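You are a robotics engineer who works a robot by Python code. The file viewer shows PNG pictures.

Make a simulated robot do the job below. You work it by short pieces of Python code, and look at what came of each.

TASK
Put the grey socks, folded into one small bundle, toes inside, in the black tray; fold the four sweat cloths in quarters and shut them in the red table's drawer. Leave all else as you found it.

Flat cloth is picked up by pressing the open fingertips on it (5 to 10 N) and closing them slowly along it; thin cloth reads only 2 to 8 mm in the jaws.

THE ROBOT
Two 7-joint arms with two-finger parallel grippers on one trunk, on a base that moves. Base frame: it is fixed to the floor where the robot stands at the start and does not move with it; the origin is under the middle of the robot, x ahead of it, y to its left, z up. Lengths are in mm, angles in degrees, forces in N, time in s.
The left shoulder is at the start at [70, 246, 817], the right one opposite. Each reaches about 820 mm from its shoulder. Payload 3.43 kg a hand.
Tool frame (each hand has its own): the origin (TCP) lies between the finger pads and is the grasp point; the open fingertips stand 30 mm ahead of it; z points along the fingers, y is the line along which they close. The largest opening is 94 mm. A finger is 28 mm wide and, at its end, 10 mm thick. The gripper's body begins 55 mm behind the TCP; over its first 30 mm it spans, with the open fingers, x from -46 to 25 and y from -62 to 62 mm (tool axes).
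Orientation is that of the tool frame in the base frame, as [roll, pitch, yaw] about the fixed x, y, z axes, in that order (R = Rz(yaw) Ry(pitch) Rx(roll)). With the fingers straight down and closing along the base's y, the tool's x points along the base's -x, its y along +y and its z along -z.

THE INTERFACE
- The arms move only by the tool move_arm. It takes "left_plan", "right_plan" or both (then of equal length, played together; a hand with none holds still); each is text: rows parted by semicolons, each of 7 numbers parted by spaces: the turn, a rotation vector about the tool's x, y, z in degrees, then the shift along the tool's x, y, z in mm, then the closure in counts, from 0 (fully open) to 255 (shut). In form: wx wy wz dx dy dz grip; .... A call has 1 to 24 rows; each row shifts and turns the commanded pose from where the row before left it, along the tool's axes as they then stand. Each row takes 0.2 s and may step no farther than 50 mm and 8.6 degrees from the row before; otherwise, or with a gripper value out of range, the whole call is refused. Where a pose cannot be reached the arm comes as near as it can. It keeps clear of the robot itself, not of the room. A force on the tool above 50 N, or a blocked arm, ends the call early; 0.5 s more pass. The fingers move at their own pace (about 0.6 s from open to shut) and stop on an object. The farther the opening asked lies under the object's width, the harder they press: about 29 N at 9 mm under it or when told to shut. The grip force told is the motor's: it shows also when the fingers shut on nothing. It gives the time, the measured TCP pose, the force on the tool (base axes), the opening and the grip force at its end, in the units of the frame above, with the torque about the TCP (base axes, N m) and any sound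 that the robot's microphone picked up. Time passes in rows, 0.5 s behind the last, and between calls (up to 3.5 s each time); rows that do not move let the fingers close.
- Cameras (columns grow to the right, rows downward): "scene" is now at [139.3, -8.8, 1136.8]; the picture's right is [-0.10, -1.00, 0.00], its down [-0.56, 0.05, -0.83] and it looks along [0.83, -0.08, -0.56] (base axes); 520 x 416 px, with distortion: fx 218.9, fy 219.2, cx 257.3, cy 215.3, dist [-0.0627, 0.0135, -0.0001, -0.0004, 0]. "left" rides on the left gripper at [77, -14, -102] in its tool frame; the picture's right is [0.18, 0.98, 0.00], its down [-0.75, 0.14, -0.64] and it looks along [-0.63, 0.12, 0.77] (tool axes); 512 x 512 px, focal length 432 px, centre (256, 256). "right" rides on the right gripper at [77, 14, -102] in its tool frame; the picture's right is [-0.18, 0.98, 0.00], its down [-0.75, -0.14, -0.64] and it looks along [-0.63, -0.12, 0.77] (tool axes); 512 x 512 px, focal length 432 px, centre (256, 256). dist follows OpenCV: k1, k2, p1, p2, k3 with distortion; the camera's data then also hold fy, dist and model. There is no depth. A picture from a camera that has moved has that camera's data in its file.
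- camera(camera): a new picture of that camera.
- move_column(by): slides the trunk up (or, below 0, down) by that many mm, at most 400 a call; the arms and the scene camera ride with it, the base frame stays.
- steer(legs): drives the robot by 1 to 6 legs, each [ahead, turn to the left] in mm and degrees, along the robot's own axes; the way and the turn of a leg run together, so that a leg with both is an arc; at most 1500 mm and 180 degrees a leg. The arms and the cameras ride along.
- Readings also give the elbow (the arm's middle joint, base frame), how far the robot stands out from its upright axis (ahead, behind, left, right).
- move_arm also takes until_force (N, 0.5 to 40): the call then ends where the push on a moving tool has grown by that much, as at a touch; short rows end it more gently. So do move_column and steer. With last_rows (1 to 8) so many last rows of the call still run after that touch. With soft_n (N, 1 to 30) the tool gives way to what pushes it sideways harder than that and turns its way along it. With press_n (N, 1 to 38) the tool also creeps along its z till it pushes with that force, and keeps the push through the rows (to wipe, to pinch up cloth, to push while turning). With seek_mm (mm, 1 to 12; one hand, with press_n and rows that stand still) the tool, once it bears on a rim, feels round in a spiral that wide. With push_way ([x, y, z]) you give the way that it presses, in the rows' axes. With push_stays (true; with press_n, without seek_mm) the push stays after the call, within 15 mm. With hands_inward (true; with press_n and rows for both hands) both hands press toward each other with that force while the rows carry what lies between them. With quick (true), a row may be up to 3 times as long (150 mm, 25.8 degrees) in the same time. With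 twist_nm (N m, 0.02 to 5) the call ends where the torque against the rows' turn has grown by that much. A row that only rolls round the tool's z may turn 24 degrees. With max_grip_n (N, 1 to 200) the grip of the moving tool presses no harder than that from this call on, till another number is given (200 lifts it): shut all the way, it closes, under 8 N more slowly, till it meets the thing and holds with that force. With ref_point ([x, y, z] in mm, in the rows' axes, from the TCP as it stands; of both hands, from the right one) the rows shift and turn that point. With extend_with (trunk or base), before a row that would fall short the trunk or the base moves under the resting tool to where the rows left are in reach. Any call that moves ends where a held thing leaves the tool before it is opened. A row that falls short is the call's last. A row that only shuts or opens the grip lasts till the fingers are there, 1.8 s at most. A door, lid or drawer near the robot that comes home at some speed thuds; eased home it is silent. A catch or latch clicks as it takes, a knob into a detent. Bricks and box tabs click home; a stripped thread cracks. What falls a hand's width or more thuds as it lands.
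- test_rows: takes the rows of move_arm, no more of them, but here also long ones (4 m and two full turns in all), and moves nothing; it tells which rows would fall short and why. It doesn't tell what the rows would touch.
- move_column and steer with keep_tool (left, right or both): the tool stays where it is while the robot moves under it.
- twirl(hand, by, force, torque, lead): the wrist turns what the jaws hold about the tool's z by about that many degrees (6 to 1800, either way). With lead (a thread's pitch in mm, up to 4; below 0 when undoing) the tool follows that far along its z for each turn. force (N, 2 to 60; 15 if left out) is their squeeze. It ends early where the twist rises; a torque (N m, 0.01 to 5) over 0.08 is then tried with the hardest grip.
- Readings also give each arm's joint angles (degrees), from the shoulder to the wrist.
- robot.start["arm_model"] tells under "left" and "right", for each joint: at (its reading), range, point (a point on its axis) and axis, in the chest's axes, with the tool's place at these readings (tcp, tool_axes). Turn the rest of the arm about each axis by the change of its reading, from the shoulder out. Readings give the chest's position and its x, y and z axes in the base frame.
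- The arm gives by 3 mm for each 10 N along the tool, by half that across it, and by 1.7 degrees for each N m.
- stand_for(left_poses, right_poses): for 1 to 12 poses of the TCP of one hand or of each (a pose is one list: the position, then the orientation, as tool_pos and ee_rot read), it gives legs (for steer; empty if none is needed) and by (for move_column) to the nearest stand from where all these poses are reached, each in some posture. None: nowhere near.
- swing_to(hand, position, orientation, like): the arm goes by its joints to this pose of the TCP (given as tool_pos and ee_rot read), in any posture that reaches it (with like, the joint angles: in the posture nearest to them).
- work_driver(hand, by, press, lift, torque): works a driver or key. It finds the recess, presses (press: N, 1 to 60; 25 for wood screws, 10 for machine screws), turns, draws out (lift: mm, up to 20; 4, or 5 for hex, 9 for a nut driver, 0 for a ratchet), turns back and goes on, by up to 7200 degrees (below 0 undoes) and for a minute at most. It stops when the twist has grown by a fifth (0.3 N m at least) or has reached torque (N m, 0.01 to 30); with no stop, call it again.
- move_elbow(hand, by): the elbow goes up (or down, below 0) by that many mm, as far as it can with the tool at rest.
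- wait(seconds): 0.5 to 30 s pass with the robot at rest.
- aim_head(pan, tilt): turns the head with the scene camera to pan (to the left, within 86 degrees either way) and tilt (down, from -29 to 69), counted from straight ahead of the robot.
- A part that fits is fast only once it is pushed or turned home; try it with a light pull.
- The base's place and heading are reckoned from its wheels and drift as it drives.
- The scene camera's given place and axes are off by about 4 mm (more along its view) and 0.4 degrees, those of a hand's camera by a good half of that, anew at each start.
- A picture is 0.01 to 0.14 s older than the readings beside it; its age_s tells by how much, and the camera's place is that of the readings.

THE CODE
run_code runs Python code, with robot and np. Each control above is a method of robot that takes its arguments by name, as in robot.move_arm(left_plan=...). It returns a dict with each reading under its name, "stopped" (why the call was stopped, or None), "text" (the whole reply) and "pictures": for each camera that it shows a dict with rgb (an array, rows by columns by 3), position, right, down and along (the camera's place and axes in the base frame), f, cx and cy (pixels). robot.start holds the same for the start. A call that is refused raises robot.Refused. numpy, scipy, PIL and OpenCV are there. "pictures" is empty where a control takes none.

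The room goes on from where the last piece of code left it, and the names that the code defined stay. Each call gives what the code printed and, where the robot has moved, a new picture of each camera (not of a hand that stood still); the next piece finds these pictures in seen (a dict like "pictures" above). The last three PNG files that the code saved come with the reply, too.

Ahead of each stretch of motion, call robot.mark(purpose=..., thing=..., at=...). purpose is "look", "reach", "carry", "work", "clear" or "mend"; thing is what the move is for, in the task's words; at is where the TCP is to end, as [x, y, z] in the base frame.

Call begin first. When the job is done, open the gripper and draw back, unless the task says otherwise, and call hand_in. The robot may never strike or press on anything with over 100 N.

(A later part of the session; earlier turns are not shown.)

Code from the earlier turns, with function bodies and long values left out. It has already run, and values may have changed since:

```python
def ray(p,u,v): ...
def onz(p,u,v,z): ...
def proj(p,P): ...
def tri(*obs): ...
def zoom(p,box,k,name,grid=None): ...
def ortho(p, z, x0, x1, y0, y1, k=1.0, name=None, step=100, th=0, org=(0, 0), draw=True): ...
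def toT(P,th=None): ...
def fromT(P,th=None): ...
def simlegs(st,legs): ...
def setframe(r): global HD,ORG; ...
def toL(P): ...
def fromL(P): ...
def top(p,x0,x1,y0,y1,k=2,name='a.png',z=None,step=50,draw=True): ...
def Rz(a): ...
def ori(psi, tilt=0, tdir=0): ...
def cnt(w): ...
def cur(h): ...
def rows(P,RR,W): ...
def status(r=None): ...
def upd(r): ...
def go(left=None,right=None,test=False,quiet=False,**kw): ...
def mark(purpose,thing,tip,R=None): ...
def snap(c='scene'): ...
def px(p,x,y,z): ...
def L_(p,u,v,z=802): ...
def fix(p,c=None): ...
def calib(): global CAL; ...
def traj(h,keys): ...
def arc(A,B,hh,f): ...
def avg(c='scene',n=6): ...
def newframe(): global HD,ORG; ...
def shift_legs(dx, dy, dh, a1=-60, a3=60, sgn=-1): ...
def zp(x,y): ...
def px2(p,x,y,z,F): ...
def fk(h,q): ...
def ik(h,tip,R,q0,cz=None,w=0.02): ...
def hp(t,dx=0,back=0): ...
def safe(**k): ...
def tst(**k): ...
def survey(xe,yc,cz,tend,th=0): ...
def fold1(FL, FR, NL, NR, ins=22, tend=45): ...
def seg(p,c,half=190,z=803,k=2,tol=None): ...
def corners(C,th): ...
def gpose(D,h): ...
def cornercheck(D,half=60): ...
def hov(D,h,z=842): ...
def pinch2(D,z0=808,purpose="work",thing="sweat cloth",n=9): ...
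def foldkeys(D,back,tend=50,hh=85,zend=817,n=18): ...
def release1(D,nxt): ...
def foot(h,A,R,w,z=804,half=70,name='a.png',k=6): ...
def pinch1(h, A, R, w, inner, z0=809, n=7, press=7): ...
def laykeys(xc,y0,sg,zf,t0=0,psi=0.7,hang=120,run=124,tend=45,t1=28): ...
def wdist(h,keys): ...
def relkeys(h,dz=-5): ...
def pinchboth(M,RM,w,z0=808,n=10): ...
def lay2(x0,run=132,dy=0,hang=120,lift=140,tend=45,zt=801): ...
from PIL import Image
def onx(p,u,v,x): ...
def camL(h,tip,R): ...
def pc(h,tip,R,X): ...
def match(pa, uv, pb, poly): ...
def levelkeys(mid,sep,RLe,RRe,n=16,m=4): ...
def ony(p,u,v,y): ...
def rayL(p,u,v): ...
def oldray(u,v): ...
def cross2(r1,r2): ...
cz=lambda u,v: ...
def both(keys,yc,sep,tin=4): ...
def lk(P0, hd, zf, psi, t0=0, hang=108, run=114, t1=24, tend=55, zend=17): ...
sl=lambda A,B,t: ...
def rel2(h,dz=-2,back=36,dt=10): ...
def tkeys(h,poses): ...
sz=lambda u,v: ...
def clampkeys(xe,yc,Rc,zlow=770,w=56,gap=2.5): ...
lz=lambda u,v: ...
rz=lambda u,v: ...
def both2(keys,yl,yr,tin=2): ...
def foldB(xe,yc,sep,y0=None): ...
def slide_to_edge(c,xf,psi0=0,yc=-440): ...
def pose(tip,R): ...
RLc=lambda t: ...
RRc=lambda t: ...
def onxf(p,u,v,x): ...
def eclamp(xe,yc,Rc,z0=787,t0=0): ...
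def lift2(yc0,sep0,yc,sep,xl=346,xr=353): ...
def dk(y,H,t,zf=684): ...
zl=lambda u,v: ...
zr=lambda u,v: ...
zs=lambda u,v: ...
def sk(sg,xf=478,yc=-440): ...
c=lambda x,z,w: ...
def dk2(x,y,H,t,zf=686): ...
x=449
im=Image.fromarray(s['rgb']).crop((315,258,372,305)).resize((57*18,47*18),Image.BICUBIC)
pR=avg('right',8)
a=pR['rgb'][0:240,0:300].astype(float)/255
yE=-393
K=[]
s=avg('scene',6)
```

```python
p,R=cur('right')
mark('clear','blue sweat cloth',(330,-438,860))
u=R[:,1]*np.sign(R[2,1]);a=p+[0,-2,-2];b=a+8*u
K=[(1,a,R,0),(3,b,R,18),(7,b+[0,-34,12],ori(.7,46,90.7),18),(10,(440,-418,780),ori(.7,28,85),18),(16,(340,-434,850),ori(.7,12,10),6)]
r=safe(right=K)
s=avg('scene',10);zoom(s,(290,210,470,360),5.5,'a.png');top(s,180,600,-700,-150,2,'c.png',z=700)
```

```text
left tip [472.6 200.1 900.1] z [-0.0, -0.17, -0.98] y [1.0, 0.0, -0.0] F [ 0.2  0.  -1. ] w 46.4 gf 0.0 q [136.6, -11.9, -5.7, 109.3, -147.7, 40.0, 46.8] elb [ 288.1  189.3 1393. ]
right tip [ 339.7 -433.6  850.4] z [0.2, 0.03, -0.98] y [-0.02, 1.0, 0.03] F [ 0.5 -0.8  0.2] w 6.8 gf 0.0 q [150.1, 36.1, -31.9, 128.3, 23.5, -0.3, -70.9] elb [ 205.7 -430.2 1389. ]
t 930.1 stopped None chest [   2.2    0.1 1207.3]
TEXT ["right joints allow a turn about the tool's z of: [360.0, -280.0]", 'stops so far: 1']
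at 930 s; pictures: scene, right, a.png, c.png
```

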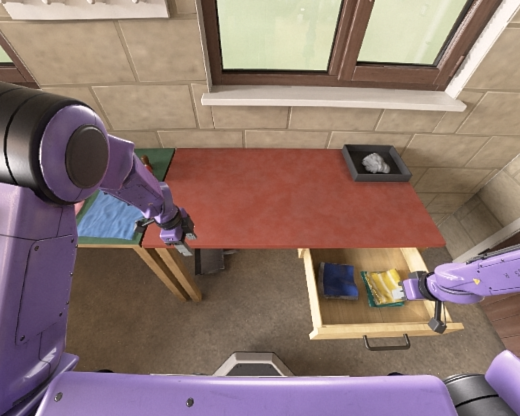

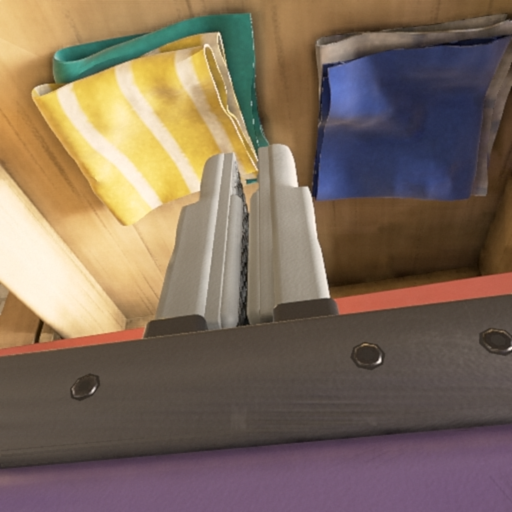

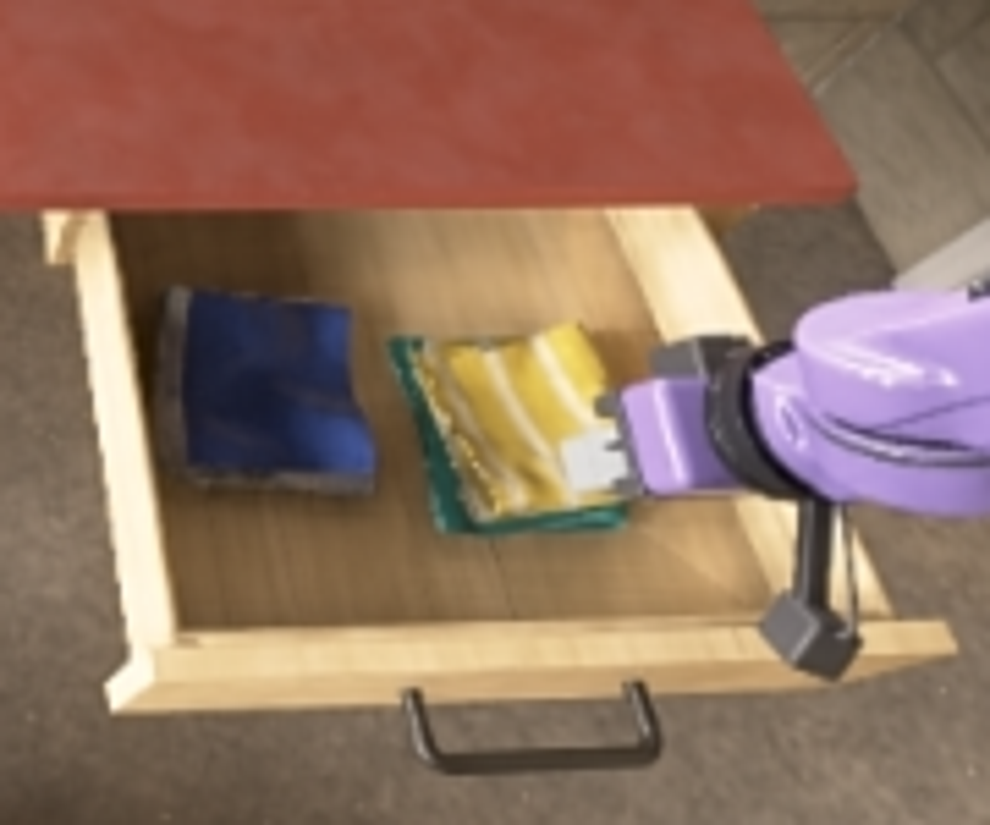

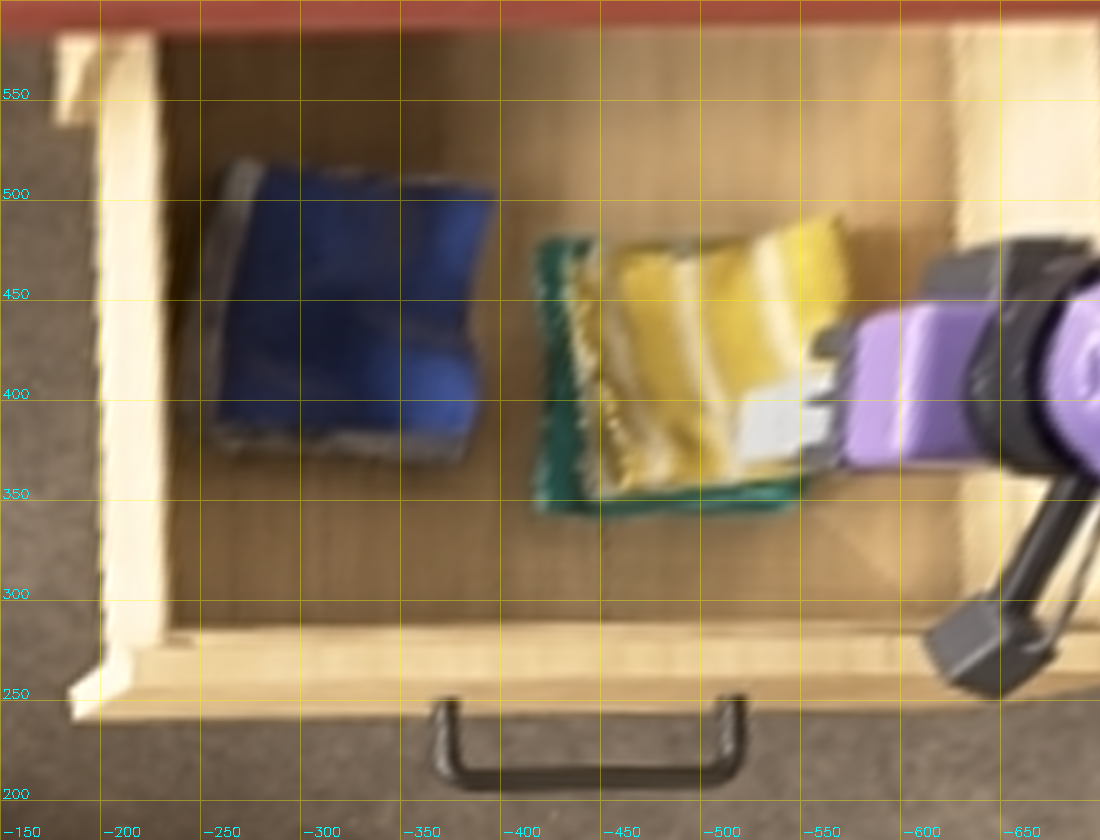

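```python
pR=avg('right',10);a=pR['rgb'][0:230,290:512].astype(float)/255;Image.fromarray((np.clip(a**0.7,0,1)*255).astype(np.uint8)).resize((222*4,230*4),Image.BICUBIC).save('b.png')
zoom(pR,(20,0,290,240),4,'c.png')
a=s['rgb'][255:307,312:366].astype(float)/255;Image.fromarray((np.clip(a**0.7,0,1)*255).astype(np.uint8)).resize((54*18,52*18),Image.BICUBIC).save('a.png')
sz=lambda u,v:(290+u/5.5,210+v/5.5)
for nm,uv,w in [('blue near right',(326,67),sz(374,470)),('blue far right',(314,198),sz(349,305)),('blue near left',(508,38),sz(184,466)),('yellow near right',(34,91),None),('teal near left',(251,14),sz(436,531)),('yellow far right',(127,224),sz(578,322))]:
    if w: X,e=tri((pR,*uv),(s,*w));print(nm,toL(X).round(),e)
print('front top',L_(s,*sz(500,655),768),'bar',L_(s,*sz(545,762),713),'table edge',L_(s,*sz(500,187),801))
```

```text
blue near right [ 383. -385.  703.] [0.9, 0.9]
blue far right [ 504. -400.  697.] [1.0, 1.0]
blue near left [ 395. -263.  685.] [3.3, 3.3]
teal near left [ 349. -427.  684.] [2.2, 2.2]
yellow far right [ 483. -558.  713.] [1.9, 1.9]
front top [ 255.6 -400.2  768. ] bar [ 207.  -438.9  713. ] table edge [ 544.4 -479.6  801. ]
at 930 s; pictures: b.png, c.png, a.png
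```

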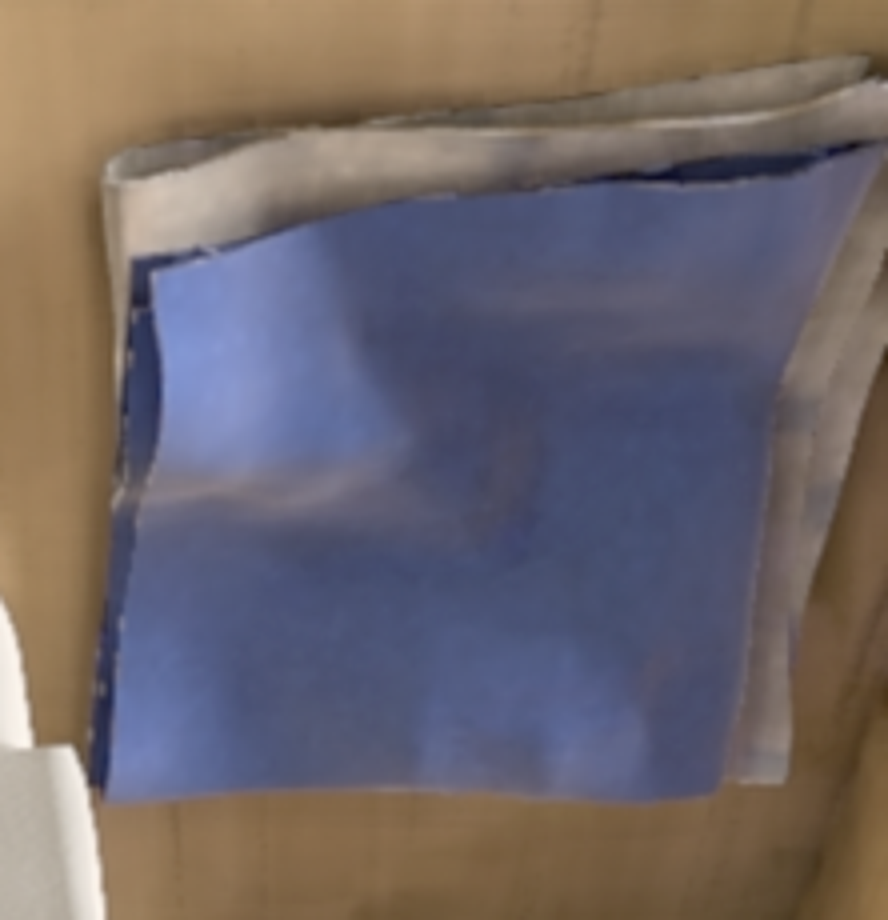

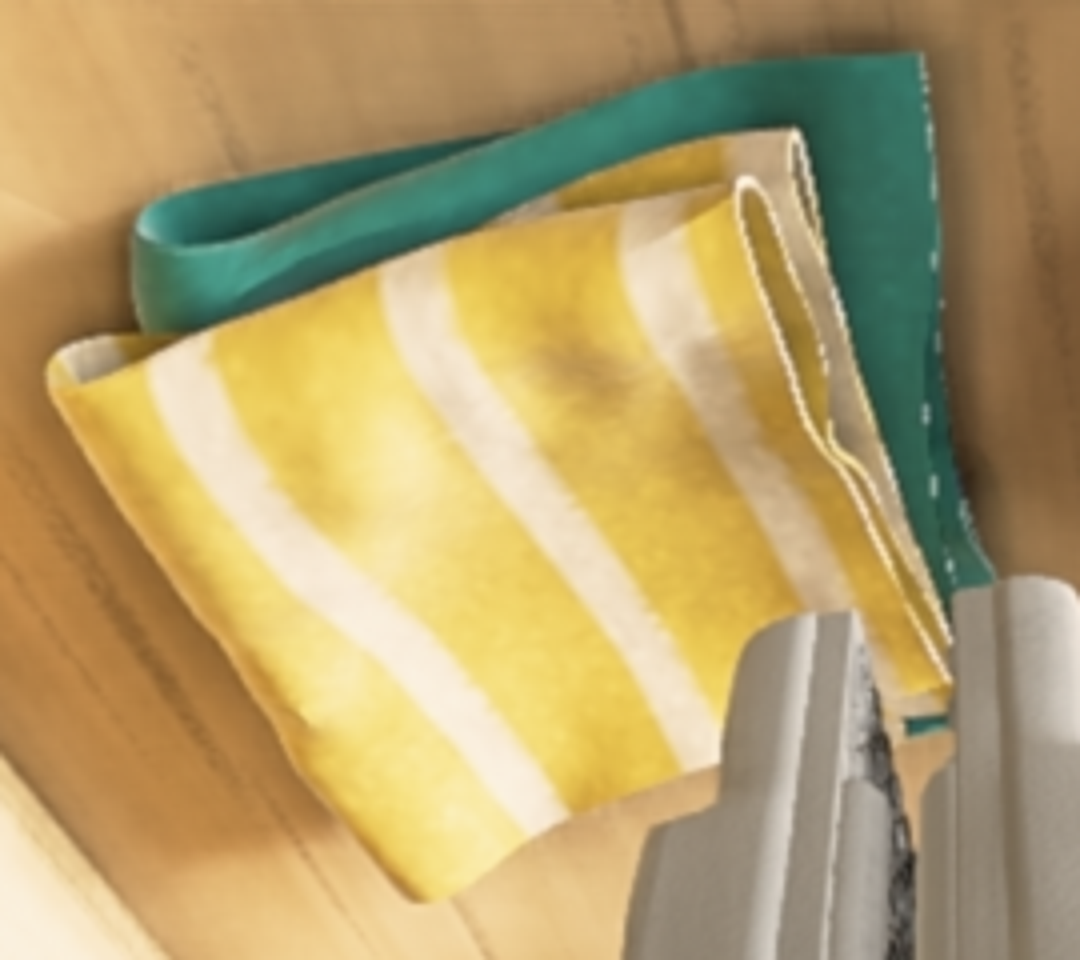

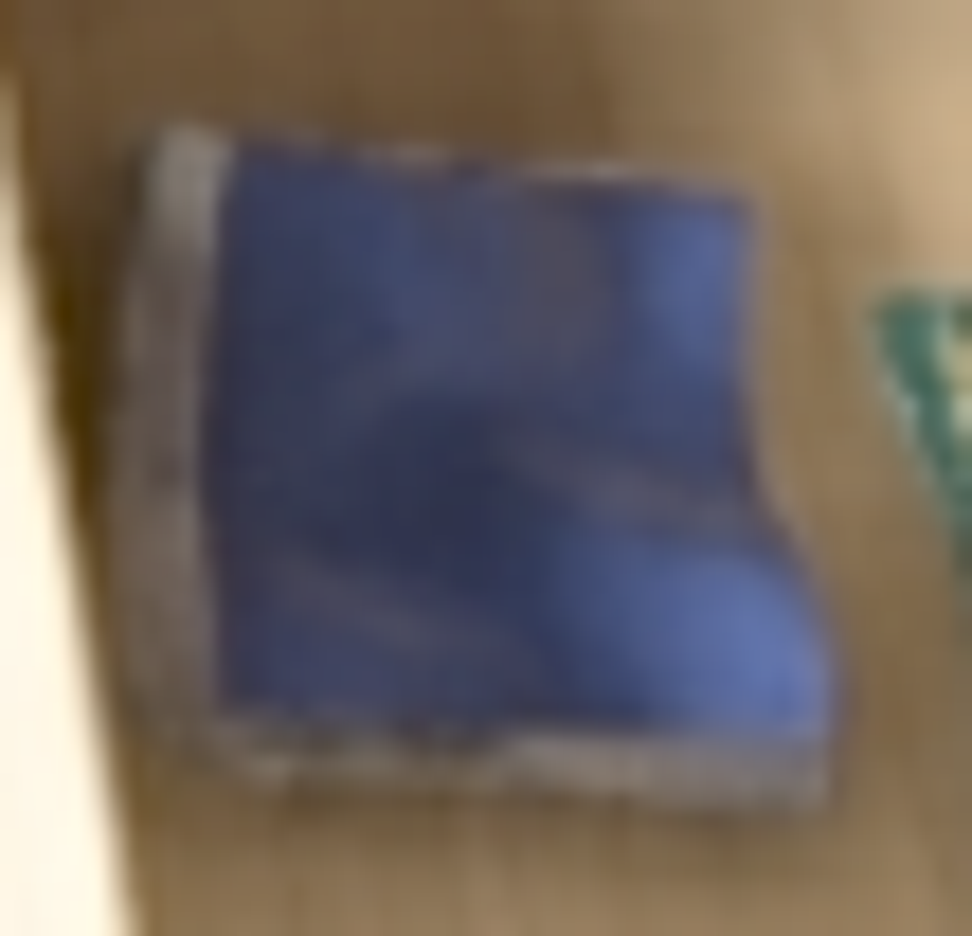

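```python
mark('reach','red table\'s drawer',(240,-438,745),ori(.7,30,.7))
K1=[(6,(245,-438,815),ori(.7,20,.7),0),(9,(226,-438,775),ori(.7,27,.7),0),(12,(234,-438,745),ori(.7,30,.7),0)]
print(wdist('right',K1).min(),tkeys('right',[(k[1],k[2]) for k in K1]+[((380,-436.4,745),ori(.7,36,.7)),((535,-434.6,745),ori(.7,42,.7))]))
r=safe(right=K1)
```

```text
286.0 every row is in reach
left tip [472.4 199.8 900.3] z [-0.0, -0.17, -0.99] y [1.0, 0.0, -0.0] F [-0.1 -0.4 -1.3] w 46.4 gf 0.0 q [136.8, -12.0, -5.7, 109.4, -147.9, 40.2, 46.9] elb [ 287.1  189.1 1393. ]
right tip [ 235.1 -438.5  744.6] z [0.5, 0.01, -0.86] y [-0.01, 1.0, 0.01] F [ 1.1 -0.5  1.5] w 0.0 gf 22.4 q [160.1, 72.9, -63.4, 126.2, -58.5, 38.9, -49.0] elb [ 105.1 -530.4 1258. ]
t 932.9 stopped None chest [   1.9   -0.3 1205.8]
TEXT ["right joints allow a turn about the tool's z of: [220.0, -180.0]", 'stops so far: 1']
at 933 s; pictures: scene, right
```

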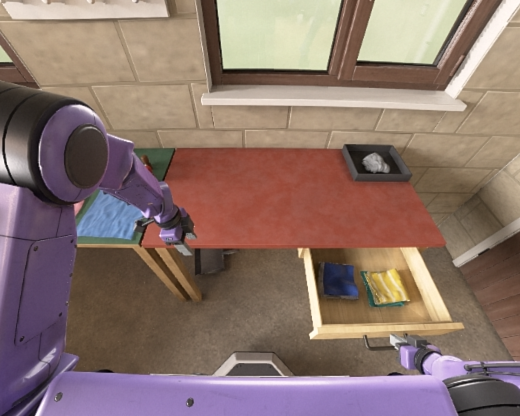

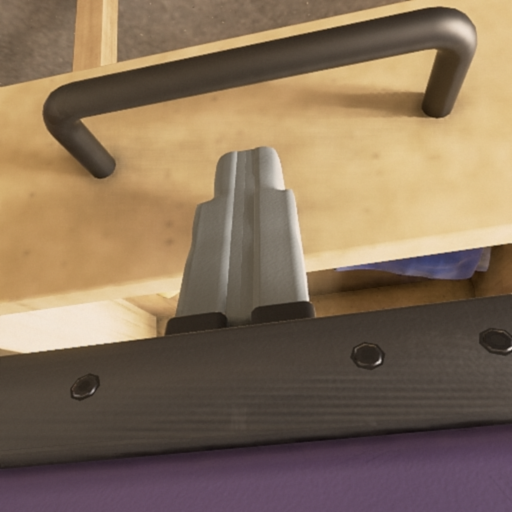

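```python
mark('work','red table\'s drawer',(534,-435,745),ori(.7,40,.7))
r=safe(right=[(3,(250,-438.2,745),ori(.7,30,.7),0),(13,(385,-436.6,745),ori(.7,35,.7),0),(22,(506,-435.2,745),ori(.7,40,.7),0)])
s=avg('scene',4);zoom(s,(280,190,470,300),5,'a.png')
```

```text
left tip [471.8 199.9 900.5] z [-0.0, -0.17, -0.99] y [1.0, -0.0, -0.0] F [-0.   0.1 -0.6] w 46.4 gf 0.0 q [136.7, -12.0, -5.7, 109.3, -147.8, 40.1, 46.8] elb [ 288.1  189.3 1393. ]
right tip [ 500.9 -434.1  742.8] z [0.63, 0.01, -0.77] y [-0.01, 1.0, 0.0] F [-8.  -0.8 -0.1] w 0.0 gf 22.6 q [97.1, 67.8, 26.3, 98.2, -18.1, 22.8, -65.0] elb [ 195.8 -509.5 1195. ]
t 937.7 stopped None chest [   1.2   -0.3 1206.6]
TEXT ["right joints allow a turn about the tool's z of: [310.0, -210.0]", 'stops so far: 1']
at 938 s; pictures: scene, right, a.png
```

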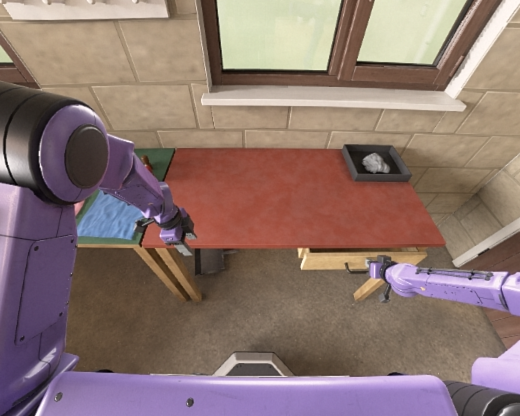

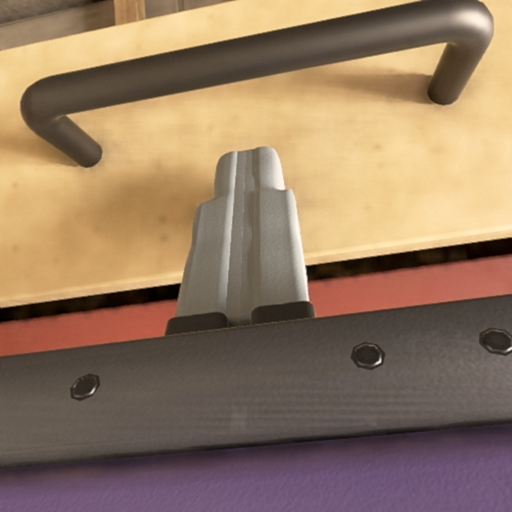

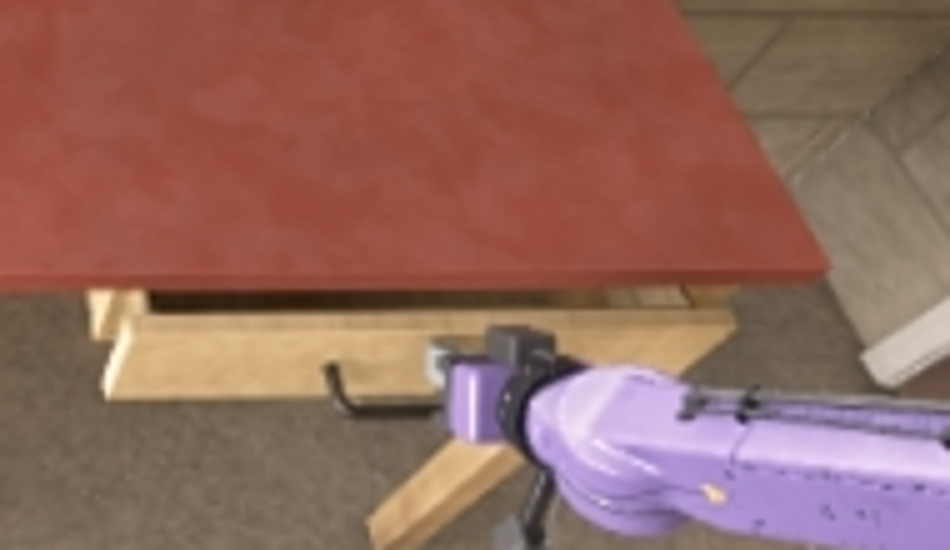

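```python
p,R=cur('right')
r=safe(until_force=11,right=[(14,p+[50,.6,1],R,0)]);print(r['text'][-600:])
s=avg('scene',6);zoom(s,(280,190,470,300),5,'a.png')
```

```text
left tip [472.  200.6 900.4] z [-0.0, -0.17, -0.98] y [1.0, 0.0, -0.0] F [ 0.9 -0.3 -1. ] w 46.4 gf 0.0 q [136.7, -11.9, -5.7, 109.3, -147.8, 40.1, 46.8] elb [ 288.1  189.3 1393. ]
right tip [ 534.4 -433.1  742.7] z [0.62, 0.01, -0.78] y [-0.02, 1.0, 0.0] F [-2.6 -1.5  3. ] w 0.0 gf 22.3 q [96.3, 61.2, 26.7, 92.1, -13.6, 19.1, -61.5] elb [ 226.3 -493.4 1197. ]
t 940.7 stopped stopped in row 13 (right hand): the force on the tool changed by as much as was asked; the commanded pose now lies on the row's line, as far along as the tool got chest [   1.4    0.2 1206.7]
TEXT ["right joints allow a turn about the tool's z of: [330.0, -220.0]", 'heard: thud', 'stops so far: 1', "stopped in row 13 (right hand): the force on the tool changed by as much as was asked; the commanded pose now lies on the row's line, as far along as the tool got"]
, -13.6, 19.1, -61.5]
right_elbow: [532.0, 118.0, 1197.0]
right joints allow a turn about the tool's z of: [330.0, -220.0]
trunk travel left (down, up): [-787.0, 53.0]
robot x, y, heading: [405.8, 646.2, -10.7]
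stands out: [540.0, 270.0, 330.0, 570.0]
chest position: [406.3, 645.6, 1206.7]
chest axes: [[0.9815, -0.1915, 0.0007], [0.1915, 0.9815, -0.0002], [-0.0007, 0.0003, 1.0]]
head pan, tilt: [0.0, 52.0]
heard: thud
stops so far: 1
stopped in row 13 (right hand): the force on the tool changed by as much as was asked; the commanded pose now lies on the row's line, as far along as the tool got
at 941 s; pictures: scene, right, a.png
```

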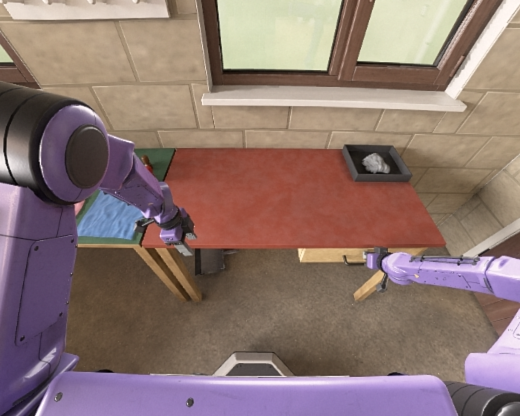

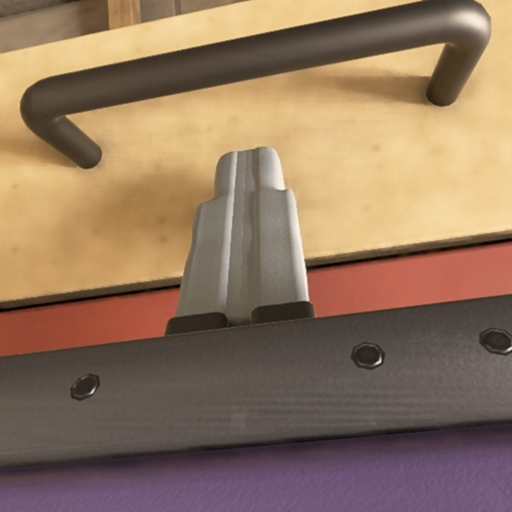

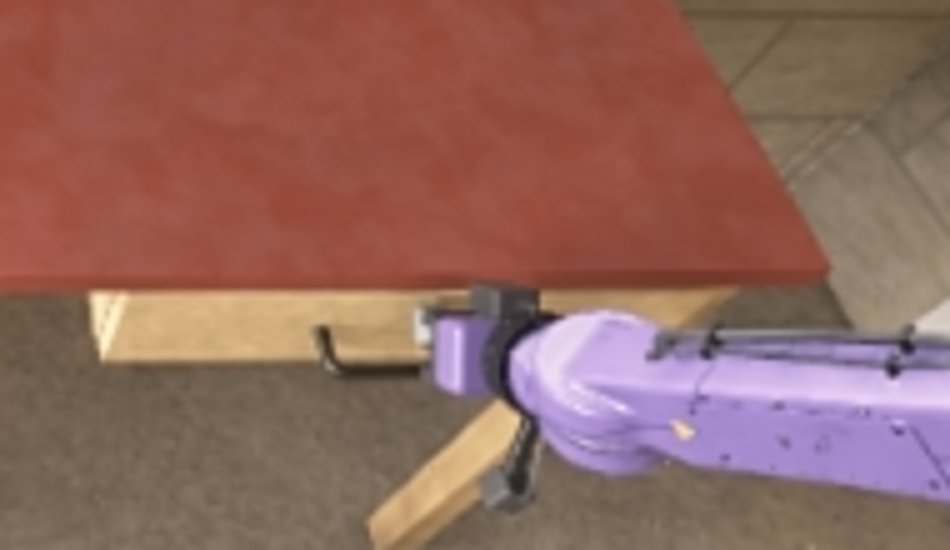

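```python
p,R=cur('right');T=(410,-430,820)
mark('clear','red table\'s drawer',T,ori(.7,35,.7))
r=safe(right=[(3,p+[-35,0,8],R,10),(9,T,ori(.7,35,.7),80)])
s=avg('scene',10);zoom(s,(280,130,470,300),5,'a.png');zoom(s,(0,0,520,416),2,'b.png');pR=avg('right',4)
print('face bottom-left',L_(s,280+100/5,190+360/5,660))
```

```text
left tip [472.  199.9 899.9] z [-0.0, -0.17, -0.99] y [1.0, 0.0, -0.0] F [ 0.  -0.1 -1.1] w 46.4 gf 0.1 q [136.7, -11.9, -5.7, 109.4, -147.7, 40.0, 46.8] elb [ 288.1  189.3 1393. ]
right tip [ 411.9 -430.4  819.1] z [0.57, 0.01, -0.82] y [-0.01, 1.0, 0.0] F [ 1.2 -2.   0.8] w 79.9 gf 0.1 q [155.8, 66.9, -30.8, 123.2, -12.1, 24.6, -71.4] elb [ 136.3 -518.1 1288. ]
t 943.1 stopped None chest [   2.1   -0.1 1207. ]
TEXT ["right joints allow a turn about the tool's z of: [260.0, -200.0]", 'stops so far: 1']
face bottom-left [ 537.  -192.8  660. ]
at 943 s; pictures: scene, right, a.png, b.png
```

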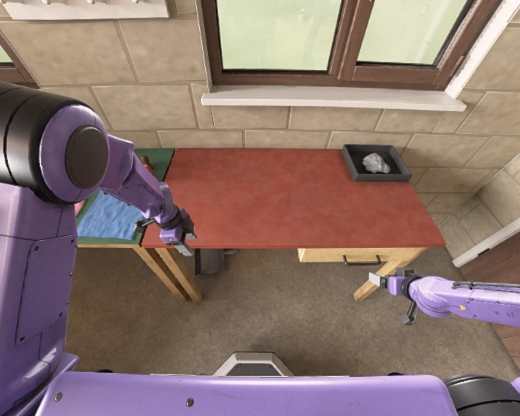

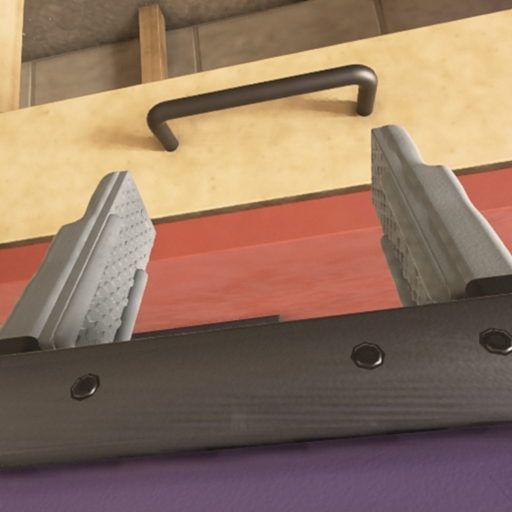

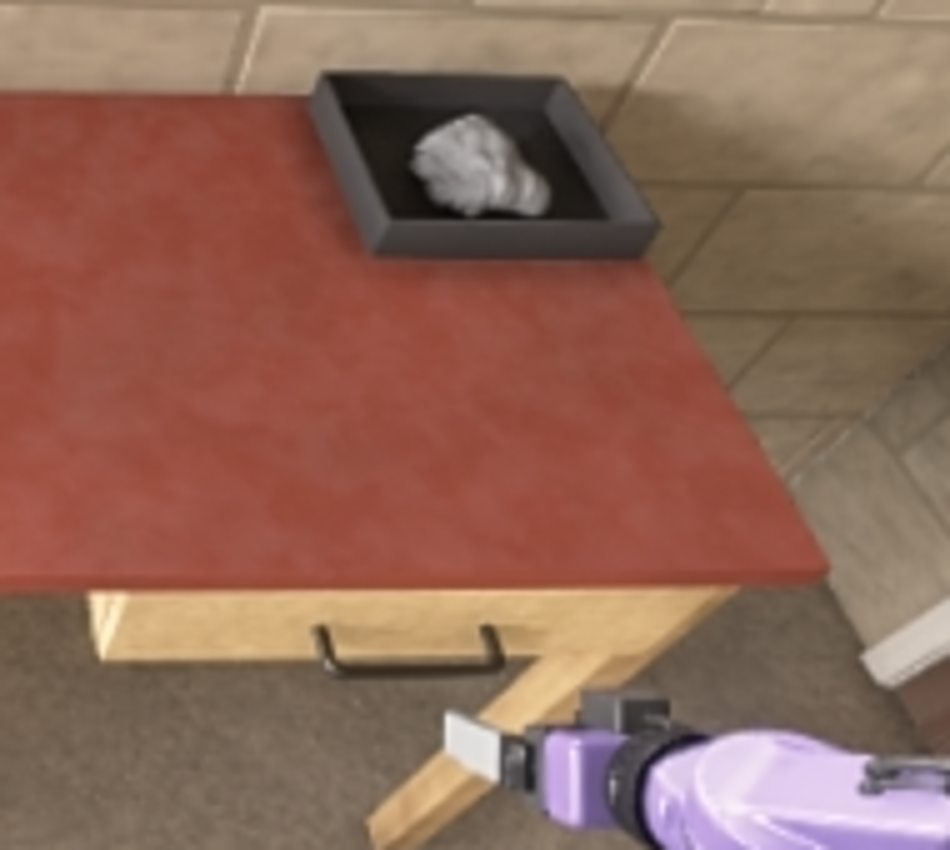

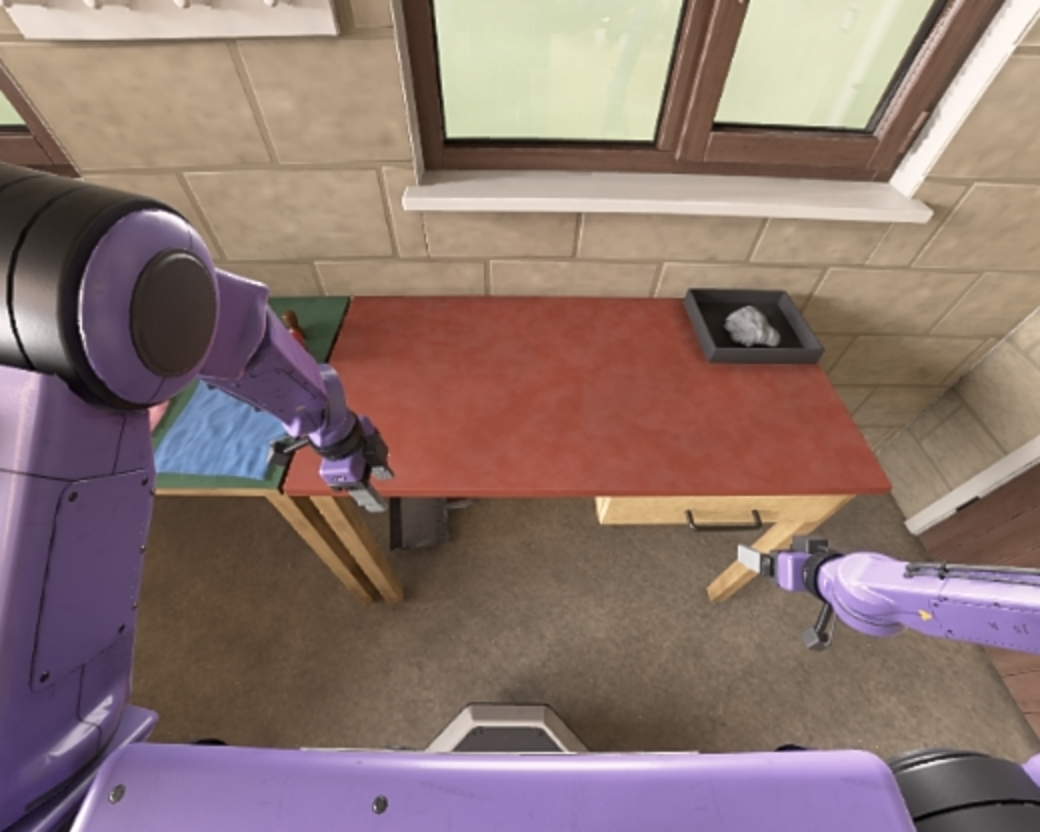

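Request:
hand_in()

```text
Handed in.
```

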